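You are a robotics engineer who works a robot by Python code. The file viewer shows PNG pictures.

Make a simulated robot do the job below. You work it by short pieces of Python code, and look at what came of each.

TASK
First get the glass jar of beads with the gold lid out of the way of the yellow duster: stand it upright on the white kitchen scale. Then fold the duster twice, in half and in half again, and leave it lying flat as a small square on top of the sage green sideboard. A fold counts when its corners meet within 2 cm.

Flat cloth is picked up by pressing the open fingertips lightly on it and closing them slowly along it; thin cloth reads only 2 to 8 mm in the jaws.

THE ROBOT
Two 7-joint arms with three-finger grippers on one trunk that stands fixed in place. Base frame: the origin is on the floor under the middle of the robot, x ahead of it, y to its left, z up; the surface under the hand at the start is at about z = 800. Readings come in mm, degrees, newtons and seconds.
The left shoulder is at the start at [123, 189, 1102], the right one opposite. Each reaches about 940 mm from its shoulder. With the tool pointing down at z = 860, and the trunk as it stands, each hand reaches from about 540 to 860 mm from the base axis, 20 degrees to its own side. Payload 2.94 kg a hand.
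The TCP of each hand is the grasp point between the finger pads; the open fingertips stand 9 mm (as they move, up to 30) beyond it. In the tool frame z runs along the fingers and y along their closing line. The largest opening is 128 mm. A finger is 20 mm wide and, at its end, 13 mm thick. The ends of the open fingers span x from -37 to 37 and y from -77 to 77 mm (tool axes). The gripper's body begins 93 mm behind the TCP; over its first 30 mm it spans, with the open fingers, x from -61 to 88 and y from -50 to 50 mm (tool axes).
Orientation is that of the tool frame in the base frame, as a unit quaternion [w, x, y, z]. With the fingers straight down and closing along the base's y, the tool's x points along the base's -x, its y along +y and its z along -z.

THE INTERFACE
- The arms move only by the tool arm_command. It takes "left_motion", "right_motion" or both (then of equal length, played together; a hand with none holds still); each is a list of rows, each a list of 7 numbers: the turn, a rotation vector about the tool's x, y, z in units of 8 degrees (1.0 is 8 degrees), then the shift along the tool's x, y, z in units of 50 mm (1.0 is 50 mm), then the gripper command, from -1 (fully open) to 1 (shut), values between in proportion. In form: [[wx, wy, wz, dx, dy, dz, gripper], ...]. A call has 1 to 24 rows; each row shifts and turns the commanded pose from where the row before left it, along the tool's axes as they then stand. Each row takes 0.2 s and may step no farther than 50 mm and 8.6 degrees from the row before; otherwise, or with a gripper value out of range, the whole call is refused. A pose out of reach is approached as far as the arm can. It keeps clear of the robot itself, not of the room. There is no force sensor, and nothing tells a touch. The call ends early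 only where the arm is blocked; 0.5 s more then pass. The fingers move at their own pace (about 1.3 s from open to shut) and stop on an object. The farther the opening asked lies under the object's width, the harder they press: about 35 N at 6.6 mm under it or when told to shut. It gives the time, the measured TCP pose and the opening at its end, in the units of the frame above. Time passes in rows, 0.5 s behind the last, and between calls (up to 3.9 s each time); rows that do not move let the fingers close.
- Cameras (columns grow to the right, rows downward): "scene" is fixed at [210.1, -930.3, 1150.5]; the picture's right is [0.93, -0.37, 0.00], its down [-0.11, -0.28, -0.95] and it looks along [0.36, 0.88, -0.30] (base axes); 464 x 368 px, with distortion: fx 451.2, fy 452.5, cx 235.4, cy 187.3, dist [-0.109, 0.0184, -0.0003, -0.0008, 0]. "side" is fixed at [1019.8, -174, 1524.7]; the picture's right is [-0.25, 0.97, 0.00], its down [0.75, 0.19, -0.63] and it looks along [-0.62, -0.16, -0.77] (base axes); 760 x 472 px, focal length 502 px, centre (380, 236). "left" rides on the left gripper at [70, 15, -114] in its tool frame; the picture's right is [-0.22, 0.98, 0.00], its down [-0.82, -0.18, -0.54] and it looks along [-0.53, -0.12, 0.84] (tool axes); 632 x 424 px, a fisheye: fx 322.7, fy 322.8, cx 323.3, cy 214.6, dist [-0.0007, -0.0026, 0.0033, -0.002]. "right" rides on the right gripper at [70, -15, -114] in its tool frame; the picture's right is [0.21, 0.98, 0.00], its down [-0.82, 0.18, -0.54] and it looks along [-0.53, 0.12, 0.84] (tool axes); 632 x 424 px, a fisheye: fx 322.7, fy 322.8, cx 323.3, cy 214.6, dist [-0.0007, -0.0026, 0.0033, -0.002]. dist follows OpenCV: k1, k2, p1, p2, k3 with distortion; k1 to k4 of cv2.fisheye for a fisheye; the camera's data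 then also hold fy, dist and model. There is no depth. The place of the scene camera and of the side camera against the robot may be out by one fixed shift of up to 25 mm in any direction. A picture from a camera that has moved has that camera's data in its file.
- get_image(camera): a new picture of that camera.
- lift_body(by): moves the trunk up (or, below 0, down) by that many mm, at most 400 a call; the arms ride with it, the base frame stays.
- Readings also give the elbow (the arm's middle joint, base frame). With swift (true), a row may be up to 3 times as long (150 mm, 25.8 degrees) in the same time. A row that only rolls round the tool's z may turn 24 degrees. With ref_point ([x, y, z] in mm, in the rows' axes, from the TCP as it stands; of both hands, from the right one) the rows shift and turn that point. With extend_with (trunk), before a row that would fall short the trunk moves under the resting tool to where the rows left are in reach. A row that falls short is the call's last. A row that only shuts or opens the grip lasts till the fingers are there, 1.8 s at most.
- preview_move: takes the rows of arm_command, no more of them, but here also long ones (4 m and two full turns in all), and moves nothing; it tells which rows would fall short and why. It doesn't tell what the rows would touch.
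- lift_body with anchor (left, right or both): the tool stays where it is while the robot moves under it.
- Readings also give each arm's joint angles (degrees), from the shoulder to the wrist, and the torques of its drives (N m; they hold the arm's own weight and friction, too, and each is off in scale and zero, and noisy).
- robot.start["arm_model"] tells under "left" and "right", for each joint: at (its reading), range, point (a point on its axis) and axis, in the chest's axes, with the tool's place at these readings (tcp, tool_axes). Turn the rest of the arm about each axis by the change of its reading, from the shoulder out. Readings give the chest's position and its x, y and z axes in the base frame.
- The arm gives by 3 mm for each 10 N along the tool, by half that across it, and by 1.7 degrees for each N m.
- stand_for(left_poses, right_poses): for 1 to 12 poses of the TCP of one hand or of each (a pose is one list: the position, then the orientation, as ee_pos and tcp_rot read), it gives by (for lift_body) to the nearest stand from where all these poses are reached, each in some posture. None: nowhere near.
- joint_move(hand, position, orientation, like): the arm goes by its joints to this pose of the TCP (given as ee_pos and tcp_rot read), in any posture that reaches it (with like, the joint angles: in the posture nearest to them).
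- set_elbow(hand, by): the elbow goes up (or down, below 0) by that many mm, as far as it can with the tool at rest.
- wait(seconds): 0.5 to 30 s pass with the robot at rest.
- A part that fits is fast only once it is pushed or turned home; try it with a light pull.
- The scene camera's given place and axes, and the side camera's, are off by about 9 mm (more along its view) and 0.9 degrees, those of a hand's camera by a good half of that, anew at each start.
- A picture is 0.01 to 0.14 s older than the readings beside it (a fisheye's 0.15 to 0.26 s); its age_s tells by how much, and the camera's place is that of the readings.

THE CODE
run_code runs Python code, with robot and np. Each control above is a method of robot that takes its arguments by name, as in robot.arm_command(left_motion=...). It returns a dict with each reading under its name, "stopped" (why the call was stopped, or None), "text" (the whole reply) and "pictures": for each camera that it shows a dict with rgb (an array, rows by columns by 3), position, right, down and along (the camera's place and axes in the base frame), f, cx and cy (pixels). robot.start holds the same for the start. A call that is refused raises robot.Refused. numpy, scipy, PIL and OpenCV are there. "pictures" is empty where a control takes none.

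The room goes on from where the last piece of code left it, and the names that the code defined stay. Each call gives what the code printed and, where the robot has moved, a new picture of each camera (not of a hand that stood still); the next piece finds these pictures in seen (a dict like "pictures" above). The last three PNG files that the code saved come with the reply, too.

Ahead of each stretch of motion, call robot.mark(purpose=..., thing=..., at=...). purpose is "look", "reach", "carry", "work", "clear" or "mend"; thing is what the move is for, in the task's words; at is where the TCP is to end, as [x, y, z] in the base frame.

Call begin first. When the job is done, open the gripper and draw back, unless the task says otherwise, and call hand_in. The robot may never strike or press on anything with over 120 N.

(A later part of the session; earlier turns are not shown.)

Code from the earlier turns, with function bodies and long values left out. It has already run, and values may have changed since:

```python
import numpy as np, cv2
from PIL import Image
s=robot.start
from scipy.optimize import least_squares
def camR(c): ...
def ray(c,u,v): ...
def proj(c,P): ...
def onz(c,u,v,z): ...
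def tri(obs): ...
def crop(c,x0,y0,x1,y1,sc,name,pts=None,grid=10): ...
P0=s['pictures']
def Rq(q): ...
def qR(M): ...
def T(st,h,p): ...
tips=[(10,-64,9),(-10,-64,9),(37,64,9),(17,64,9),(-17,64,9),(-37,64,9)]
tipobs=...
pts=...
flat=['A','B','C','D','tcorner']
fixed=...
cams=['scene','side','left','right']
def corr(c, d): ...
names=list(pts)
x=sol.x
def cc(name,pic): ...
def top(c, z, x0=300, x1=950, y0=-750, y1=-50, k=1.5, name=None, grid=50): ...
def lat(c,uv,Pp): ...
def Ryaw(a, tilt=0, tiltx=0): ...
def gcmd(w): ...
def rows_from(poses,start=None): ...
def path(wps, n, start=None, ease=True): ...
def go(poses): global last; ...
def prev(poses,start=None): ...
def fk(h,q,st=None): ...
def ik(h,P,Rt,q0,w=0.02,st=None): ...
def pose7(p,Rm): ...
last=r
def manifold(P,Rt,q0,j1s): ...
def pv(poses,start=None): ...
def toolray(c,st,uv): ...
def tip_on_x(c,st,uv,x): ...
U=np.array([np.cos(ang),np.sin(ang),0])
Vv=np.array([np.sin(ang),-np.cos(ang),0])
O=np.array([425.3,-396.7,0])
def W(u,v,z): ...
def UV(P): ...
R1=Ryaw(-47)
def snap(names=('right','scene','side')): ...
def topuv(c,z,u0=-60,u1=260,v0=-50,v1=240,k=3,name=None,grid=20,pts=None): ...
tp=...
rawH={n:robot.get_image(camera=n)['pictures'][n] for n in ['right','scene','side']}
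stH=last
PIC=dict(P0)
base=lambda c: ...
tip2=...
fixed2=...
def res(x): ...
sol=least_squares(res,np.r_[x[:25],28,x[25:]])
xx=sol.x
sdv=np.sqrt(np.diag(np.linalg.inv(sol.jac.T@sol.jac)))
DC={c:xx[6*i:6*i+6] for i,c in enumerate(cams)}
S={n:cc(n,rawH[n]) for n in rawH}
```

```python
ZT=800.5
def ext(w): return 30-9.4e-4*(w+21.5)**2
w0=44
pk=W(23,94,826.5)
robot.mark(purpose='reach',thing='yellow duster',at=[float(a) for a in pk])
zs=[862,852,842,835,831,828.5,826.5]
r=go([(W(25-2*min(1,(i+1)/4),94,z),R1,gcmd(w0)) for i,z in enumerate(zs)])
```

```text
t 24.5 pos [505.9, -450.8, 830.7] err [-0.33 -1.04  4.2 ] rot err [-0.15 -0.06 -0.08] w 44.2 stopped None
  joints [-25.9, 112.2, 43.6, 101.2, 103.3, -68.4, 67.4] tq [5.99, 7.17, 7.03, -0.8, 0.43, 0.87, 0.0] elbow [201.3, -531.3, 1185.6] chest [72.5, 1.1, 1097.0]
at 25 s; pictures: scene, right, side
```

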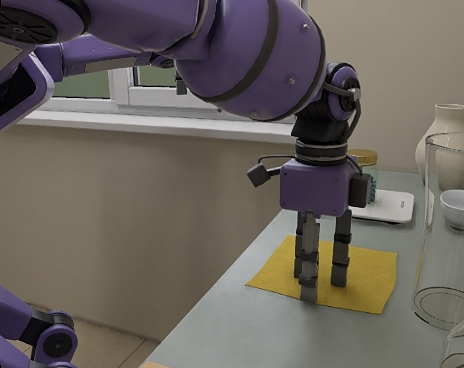

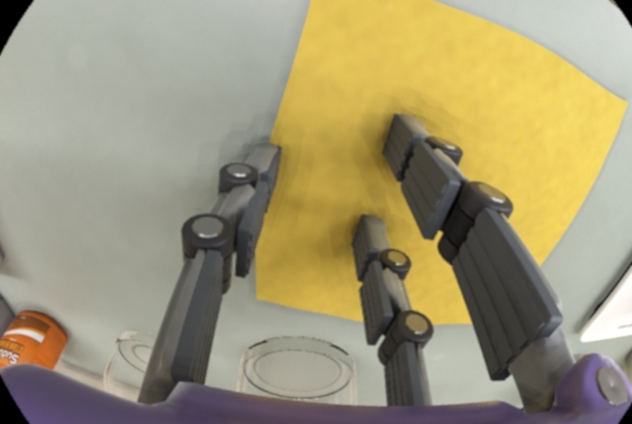

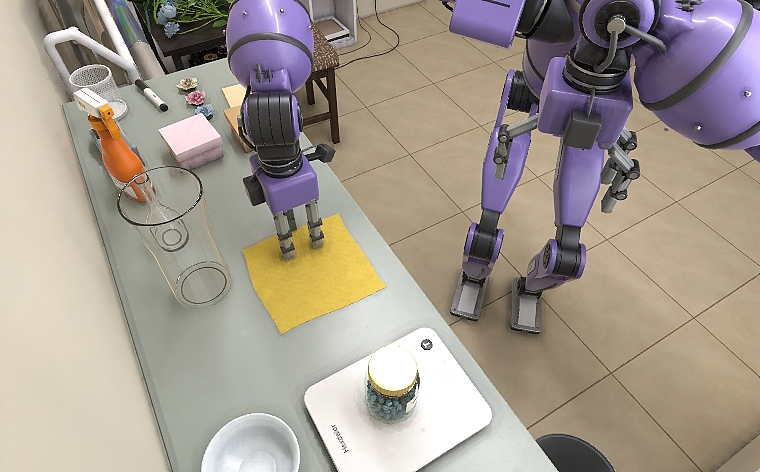

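```python
robot.mark(purpose='work',thing='yellow duster',at=[float(a) for a in W(43,94,831)])
ps=[(W(23,94,829.8),R1,gcmd(44))]
for w in [40,36,32,28,24,20]:
    ps.append((W(23+(44-w)/2,94,829.8+1.3*(44-w)/24),R1,gcmd(w)))
r=go(ps)
```

```text
t 26.2 pos [515.5, -441.4, 830.5] err [ 0.49  0.18 -0.6 ] rot err [-0.11  0.05 -0.23] w 19.1 stopped None
  joints [-26.1, 114.4, 43.2, 100.4, 104.7, -67.5, 67.8] tq [9.6, 7.0, 10.52, -2.51, 0.03, 0.06, -0.01] elbow [212.5, -524.8, 1193.1] chest [72.9, 0.1, 1095.7]
at 26 s; pictures: scene, right, side
```

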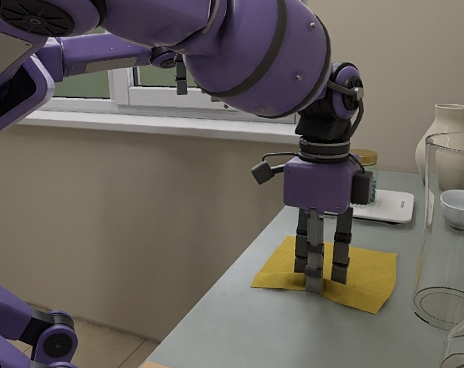

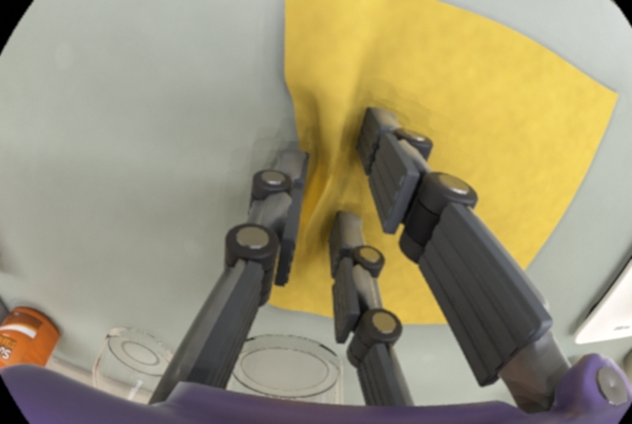

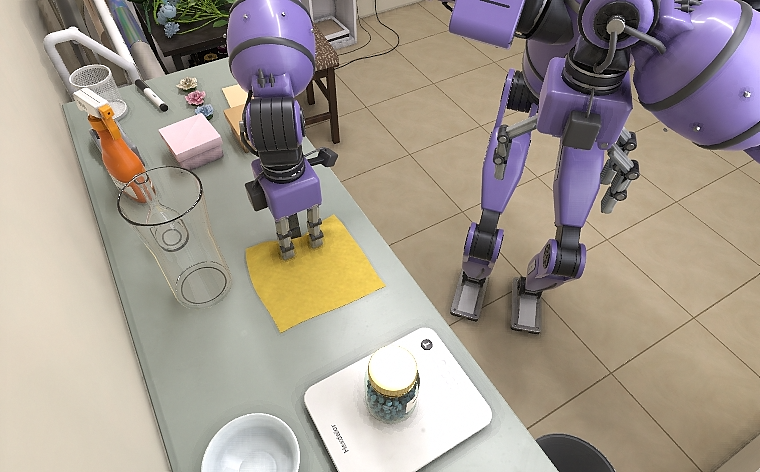

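```python
ps=[]
for w in [16,12,8,4,0]:
    ps.append((W(23+(44-max(w,4))/2,94,830.0),R1,gcmd(w)))
ps.append(ps[-1])
r=go(ps)
S=snap(); crop(S['right'],200,0,480,340,3,'a.png'); crop(S['scene'],230,210,410,330,6,'b.png')
```

```text
t 32.6 pos [520.6, -436.2, 828.8] err [-0.26 -0.08 -1.2 ] rot err [ 0.    0.   -0.23] w 0.1 stopped None
  joints [-26.5, 116.0, 42.9, 99.9, 105.5, -66.5, 68.2] tq [10.64, 6.82, 10.43, -2.36, -0.01, -0.01, -0.07] elbow [217.9, -520.8, 1196.5] chest [72.9, -0.0, 1095.7]
at 33 s; pictures: scene, right, side, a.png, b.png
```

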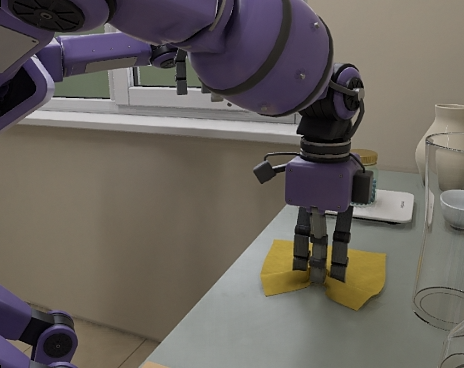

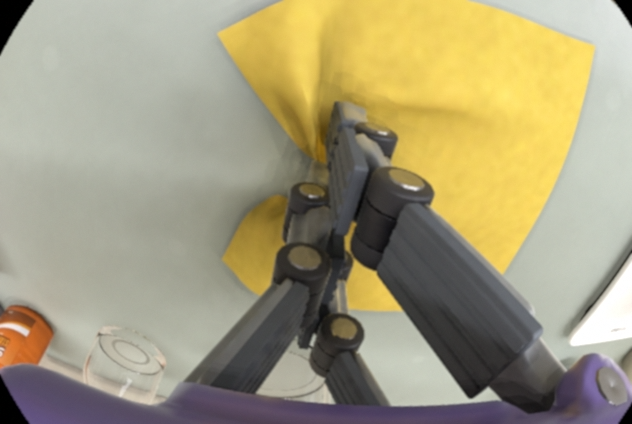

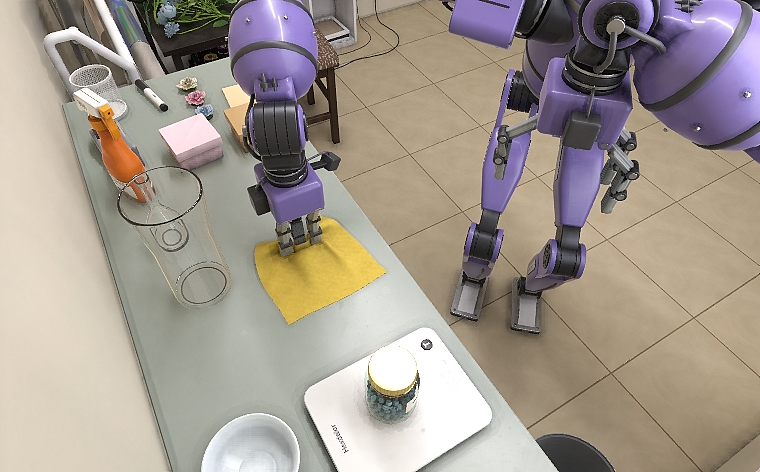

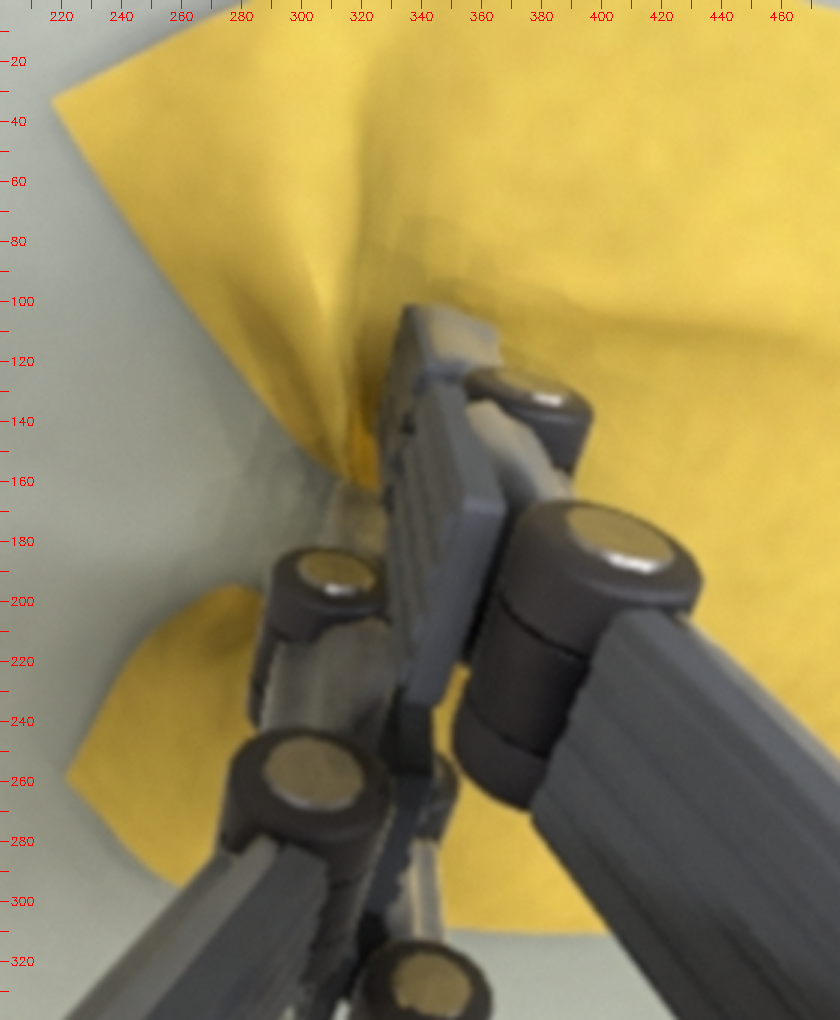

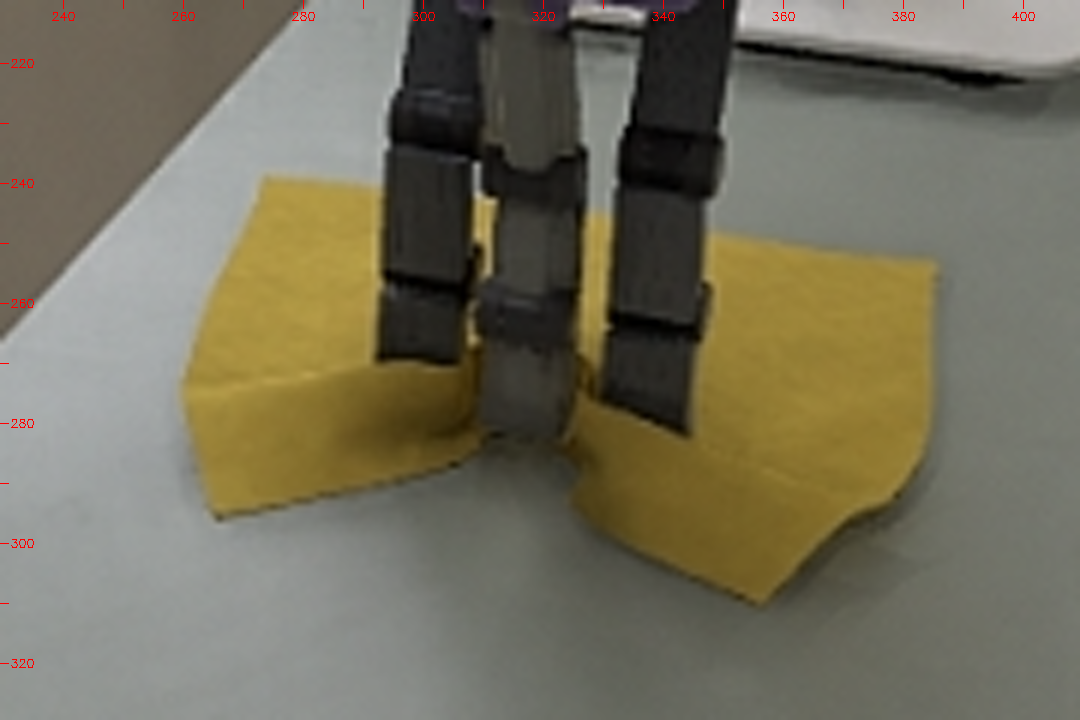

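```python
topuv(S['side'],802,name='c.png')
robot.mark(purpose='work',thing='yellow duster',at=[float(a) for a in W(60,94,875)])
r=go(path([(W(46,94,850),R1,1.0),(W(60,94,875),R1,1.0)],6))
S=snap(); crop(S['scene'],230,190,410,330,6,'b.png')
```

```text
t 34.1 pos [532.7, -423.6, 875.3] err [-0.59  0.93  0.3 ] rot err [ 0.11 -0.05 -0.08] w 0.1 stopped None
  joints [-21.8, 116.4, 45.3, 98.9, 107.2, -73.4, 68.9] tq [10.81, 8.18, 10.81, -3.0, 0.08, -0.1, -0.07] elbow [219.6, -515.8, 1200.2] chest [72.9, 0.1, 1095.7]
at 35 s; pictures: scene, right, side, c.png, b.png
```

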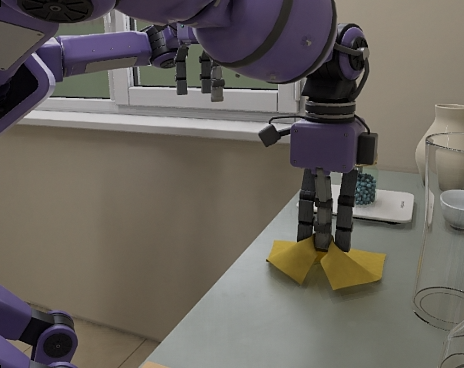

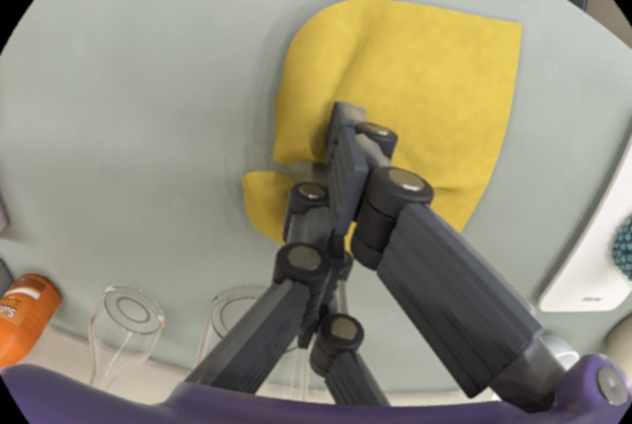

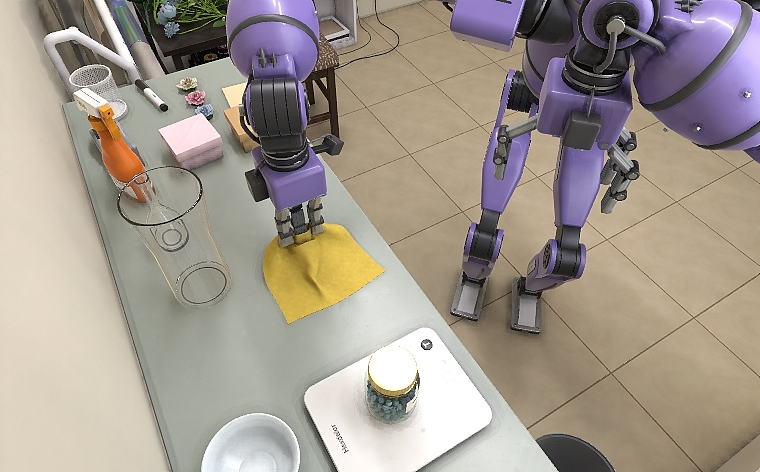

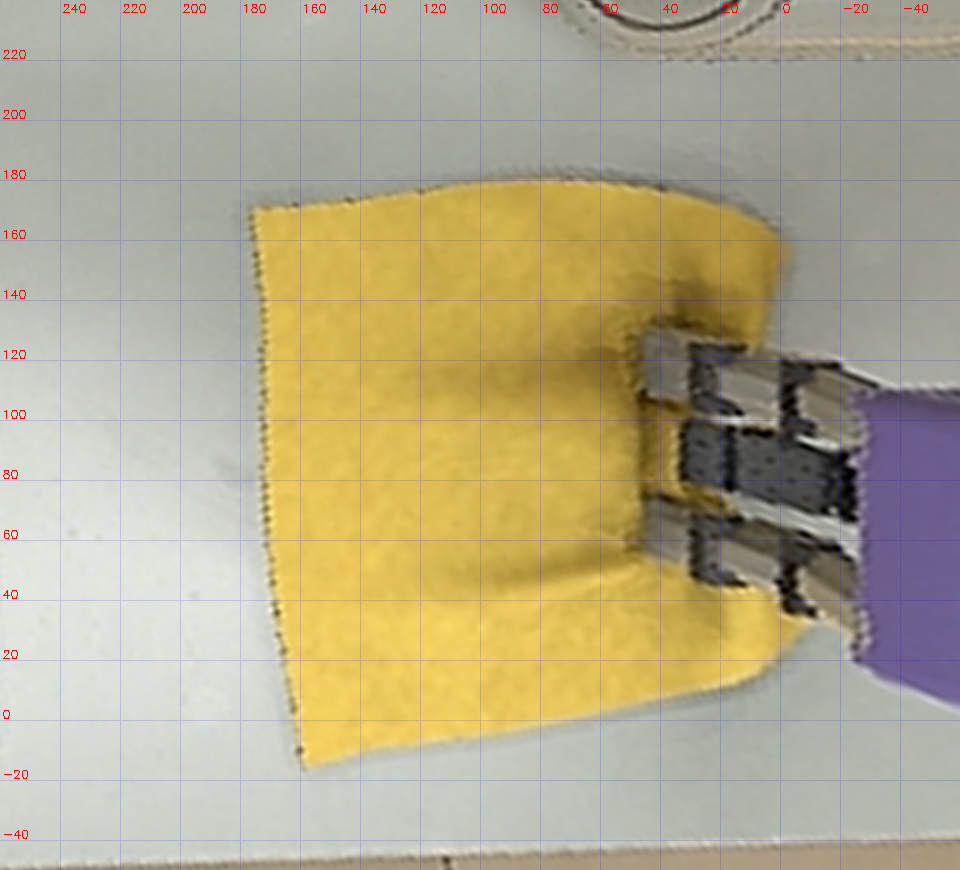

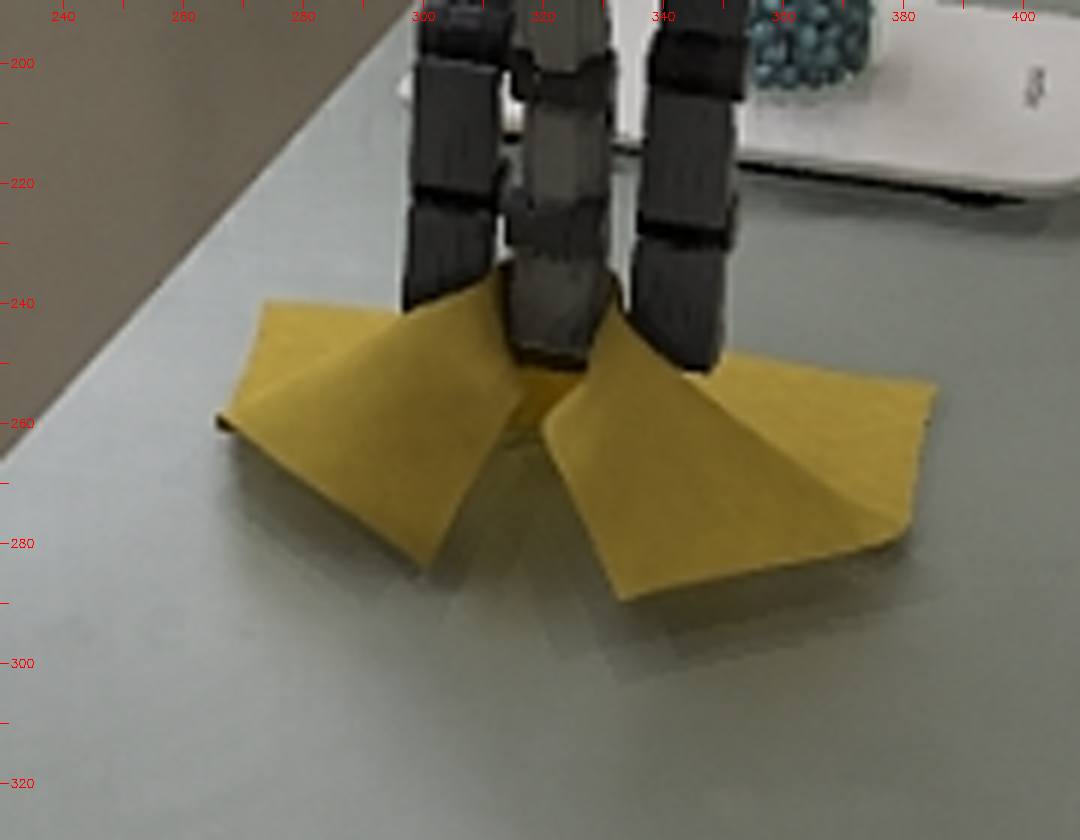

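```python
def tipPose(u,v,z,yaw,tilt,g=1.0,e=29):
    Rm=Ryaw(yaw,tilt); return (W(u,v,z)-e*Rm[:,2],Rm,g)
for tl in [20,25,30,35,40,45]:
    tt=[tipPose(85,88,858,-43,tl*.4),tipPose(108,84,845,-42,tl*.8),tipPose(125,82,815,-42,tl),tipPose(150,80,850,-42,tl*.8)]
    print(tl,pv(tt)[:140])
```

```text
20 every row is in reach
25 every row is in reach
30 every row is in reach
35 right hand would fall short: row 3 (row 3: joint 1, 2 at its end (1 is at the shoulder); short by 11.0 mm and 2.0 degrees; another posture o
40 right hand would fall short: row 3, 4 (row 3: joint 2 at its end (1 is at the shoulder); short by 26.0 mm and 5.0 degrees; another posture o
45 right hand would fall short: row 3, 4 (row 3: joint 2 at its end (1 is at the shoulder); short by 36.0 mm and 8.0 degrees; another posture o
at 35 s; pictures: scene, side
```

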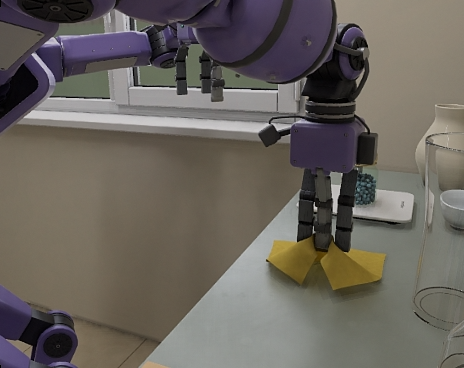

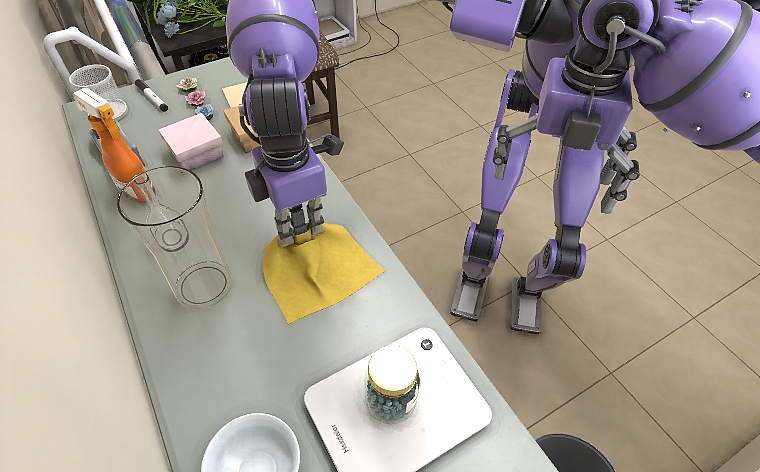

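```python
wp=[tipPose(84,89,862,-44,10),tipPose(114,84,852,-42,25)]
robot.mark(purpose='work',thing='yellow duster',at=[float(a) for a in wp[-1][0]])
r=go(path(wp,10))
S=snap(); crop(S['scene'],230,190,410,330,6,'b.png'); crop(S['side'],220,170,420,350,5,'c.png')
```

```text
t 37.5 pos [573.9, -372.3, 876.8] err [-0.26 -1.02 -1.48] rot err [ 0.12 -0.36  0.  ] w 0.1 stopped None
  joints [-33.9, 143.5, 50.5, 82.7, 110.8, -88.1, 70.6] tq [17.25, 0.79, 7.99, -4.29, -0.22, -0.83, -0.05] elbow [350.1, -410.0, 1220.6] chest [73.8, -0.5, 1094.9]
at 38 s; pictures: scene, right, side, b.png, c.png
```

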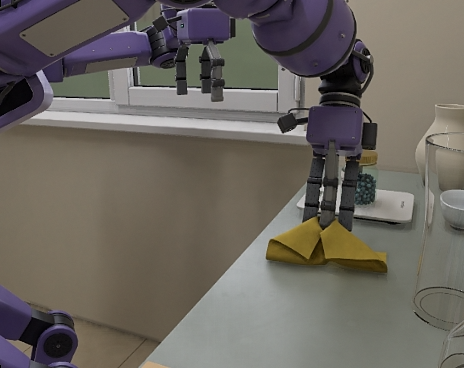

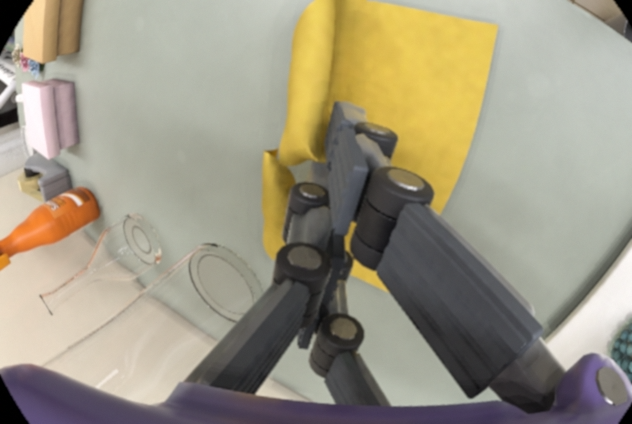

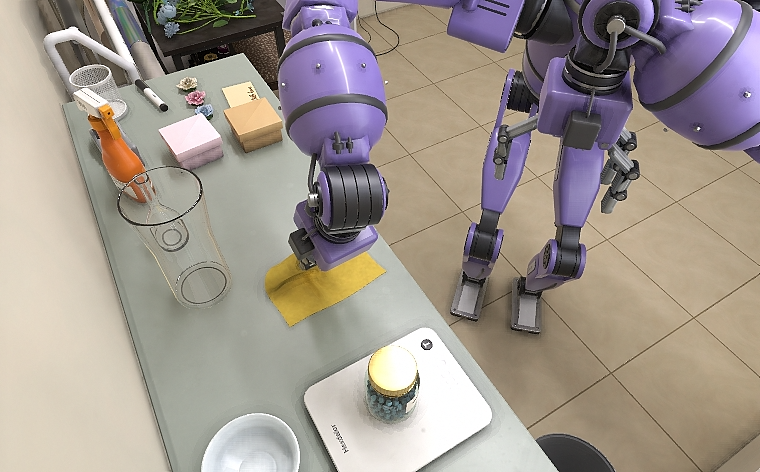

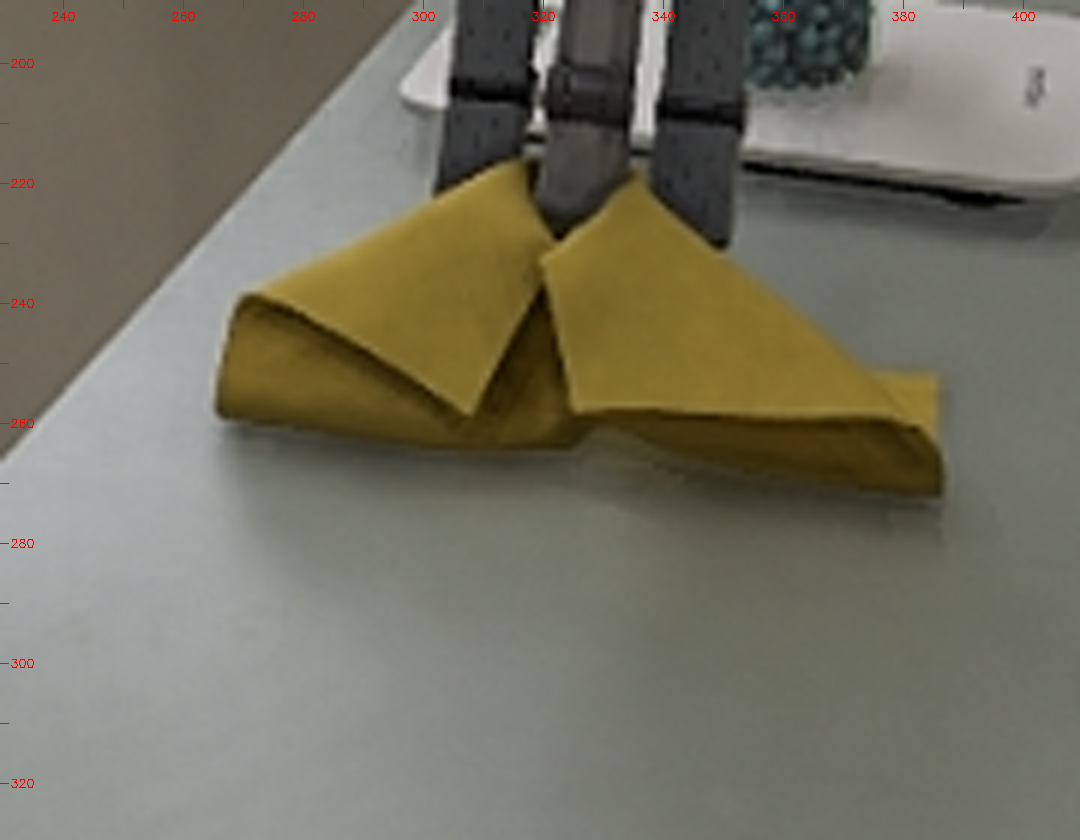

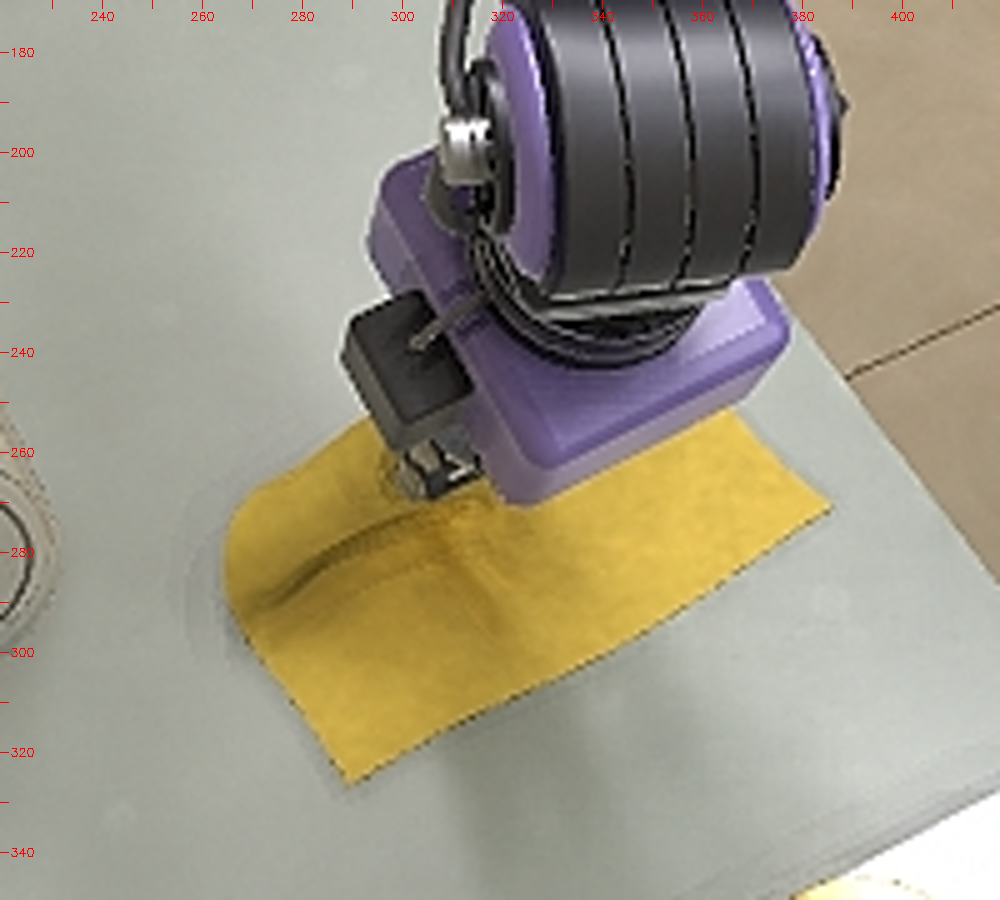

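```python
topuv(S['side'],802,name='a.png'); topuv(S['right'],802,name='b.png')
for n,uv in [('foldL',(265.5,258.5)),('foldR',(386.5,271.5)),('foldM',(310,264)),('C',(386,251.5))]: print(n,UV(onz(S['scene'],*uv,803)))
```

```text
foldL [ 84.24  -0.68 803.  ]
foldR [113.18 179.55 803.  ]
foldM [ 93.39  68.34 803.  ]
C [181.05 170.05 803.  ]
at 38 s; pictures: a.png, b.png
```

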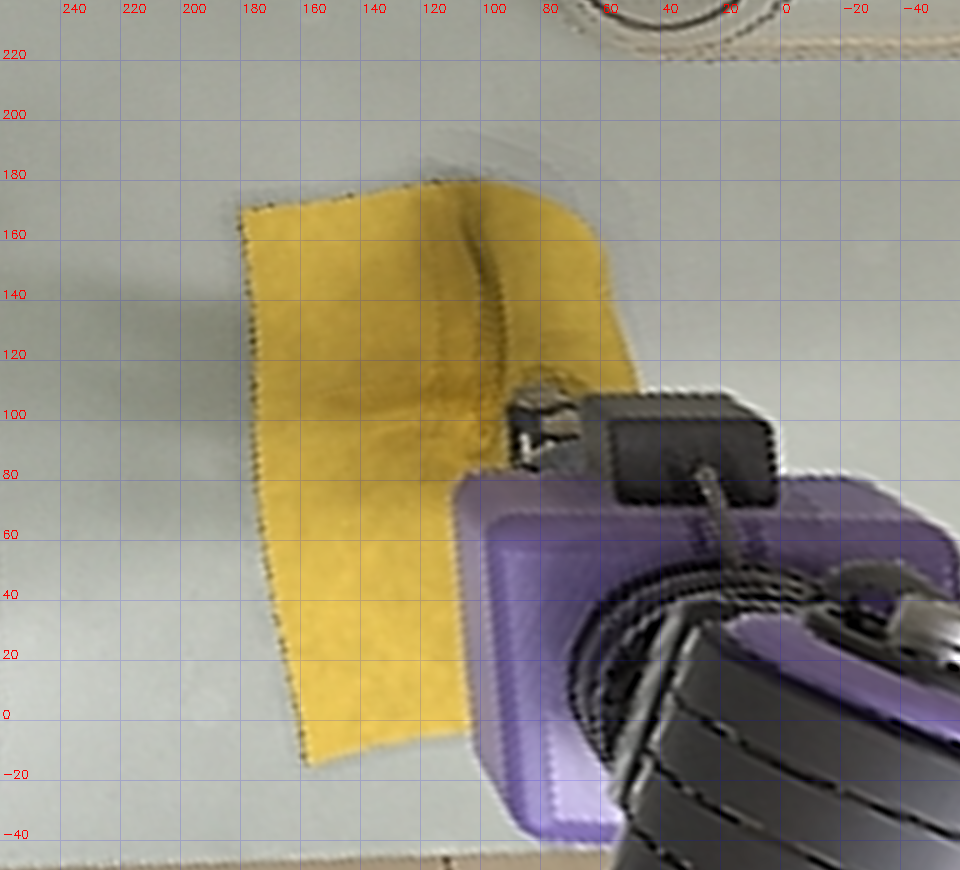

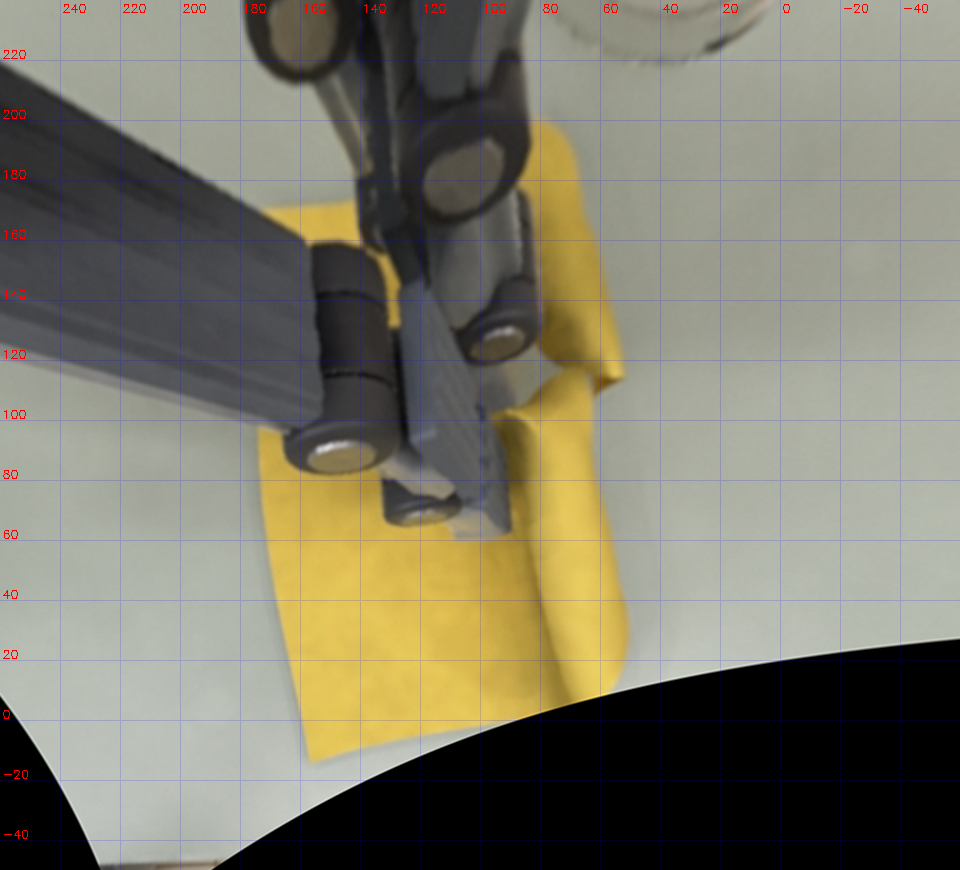

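```python
wp=[tipPose(125,83,835,-41,29),tipPose(129,83,815,-40.5,30)]
ps=path(wp,7); t_=pv(ps); print(t_)
robot.mark(purpose='work',thing='yellow duster',at=[float(a) for a in wp[-1][0]])
if t_.startswith('every'):
    r=go(ps)
    S=snap(); crop(S['scene'],230,190,410,330,6,'b.png'); crop(S['side'],220,170,420,350,5,'c.png'); topuv(S['right'],802,name='a.png')
```

```text
every row is in reach
t 39.5 pos [583.6, -357.6, 841.9] err [-2.07  0.8   1.79] rot err [-0.27 -0.02  0.31] w 0.1 stopped None
  joints [-53.1, 146.5, 72.3, 76.5, 99.1, -96.6, 72.6] tq [19.34, -4.88, 9.02, -2.61, -0.38, -0.84, -0.03] elbow [374.5, -403.2, 1160.0] chest [73.9, -0.3, 1098.0]
at 40 s; pictures: scene, right, side, b.png, c.png, a.png
```

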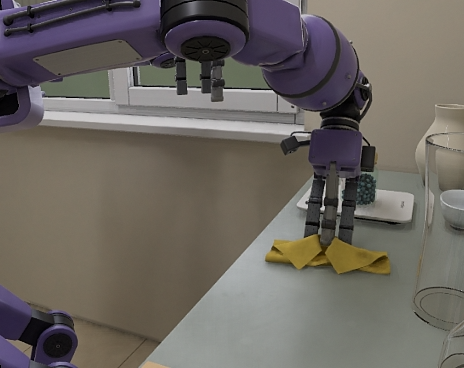

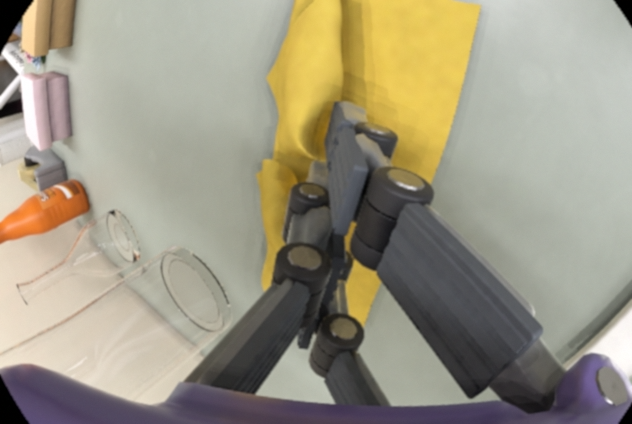

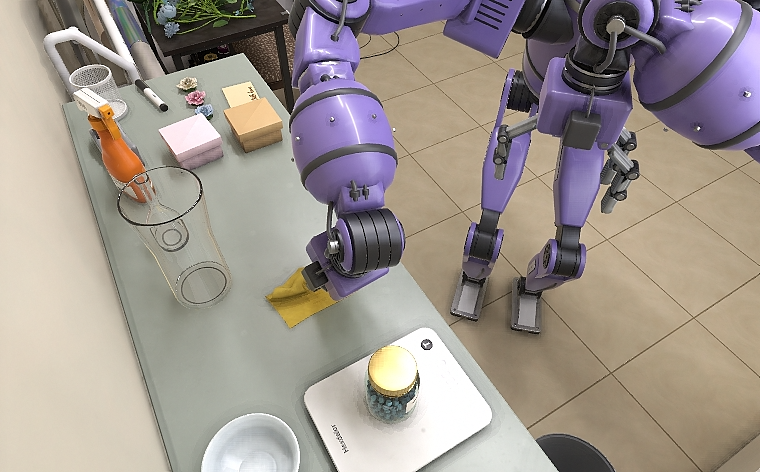

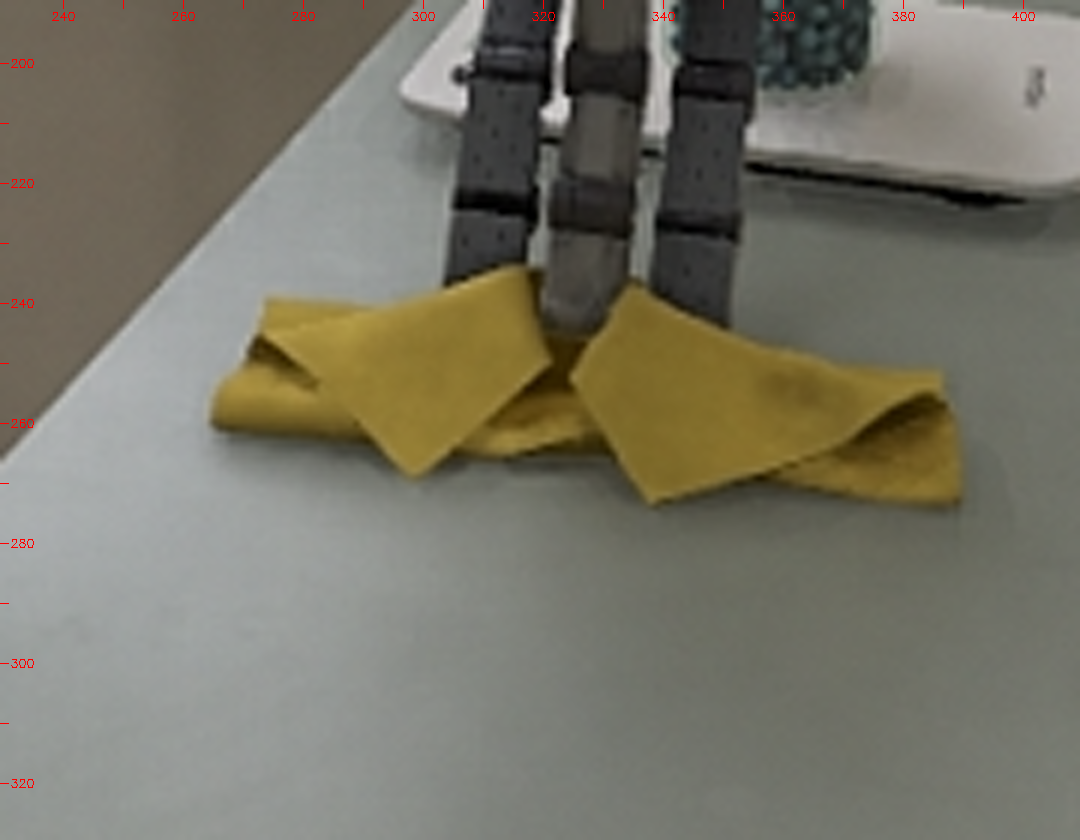

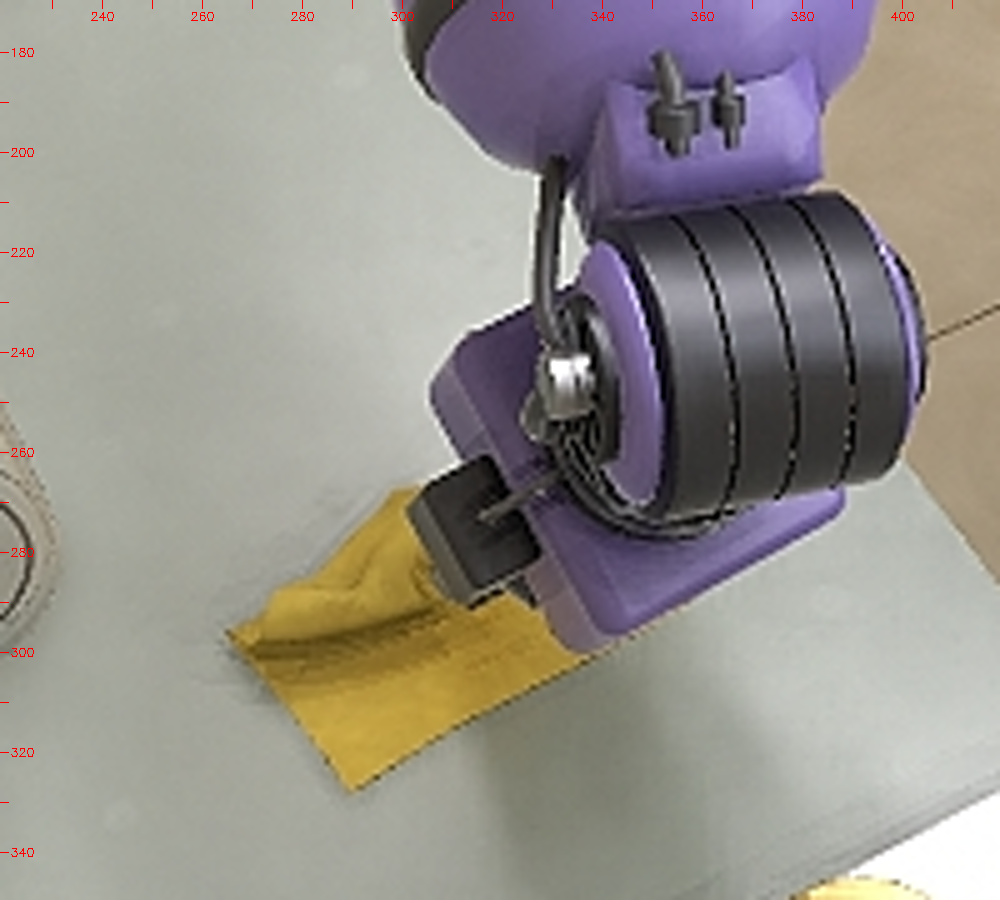

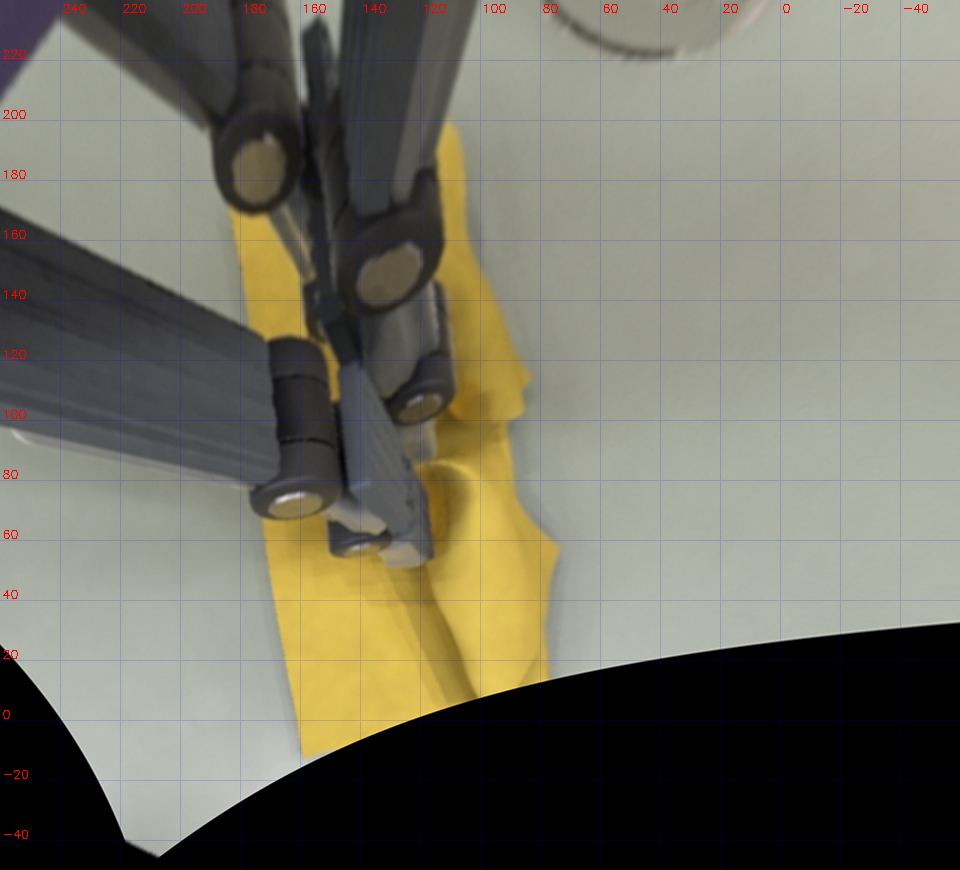

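```python
ps=[tipPose(131,83,817,-40.5,29,gcmd(6)),tipPose(134,82.6,819,-40.5,28,gcmd(14)),tipPose(137,82.3,822,-40.5,26,gcmd(22))]
st0=dict(p=ps[-1][0],R=ps[-1][1],g=ps[-1][2])
ps+=path([tipPose(146,81,850,-41,18,gcmd(28)),tipPose(140,80,895,-42,3,gcmd(40))],8,start=st0)
t_=pv(ps); print(t_)
robot.mark(purpose='clear',thing='yellow duster',at=[float(a) for a in ps[-1][0]])
if t_.startswith('every'):
    r=go(ps)
    S=snap(); crop(S['scene'],230,190,410,330,6,'b.png'); crop(S['side'],220,170,420,350,5,'c.png'); topuv(S['right'],804,name='a.png')
```

```text
every row is in reach
t 42.2 pos [582.2, -357.4, 923.4] err [-1.06  1.2  -0.56] rot err [ 0.11 -0.22 -0.16] w 39.9 stopped None
  joints [-45.5, 126.9, 79.0, 90.9, 105.0, -85.3, 71.1] tq [14.97, -0.78, 11.21, -2.95, 0.06, -0.17, -0.02] elbow [283.5, -483.9, 1198.6] chest [73.9, -0.3, 1097.9]
at 42 s; pictures: scene, right, side, b.png, c.png, a.png
```

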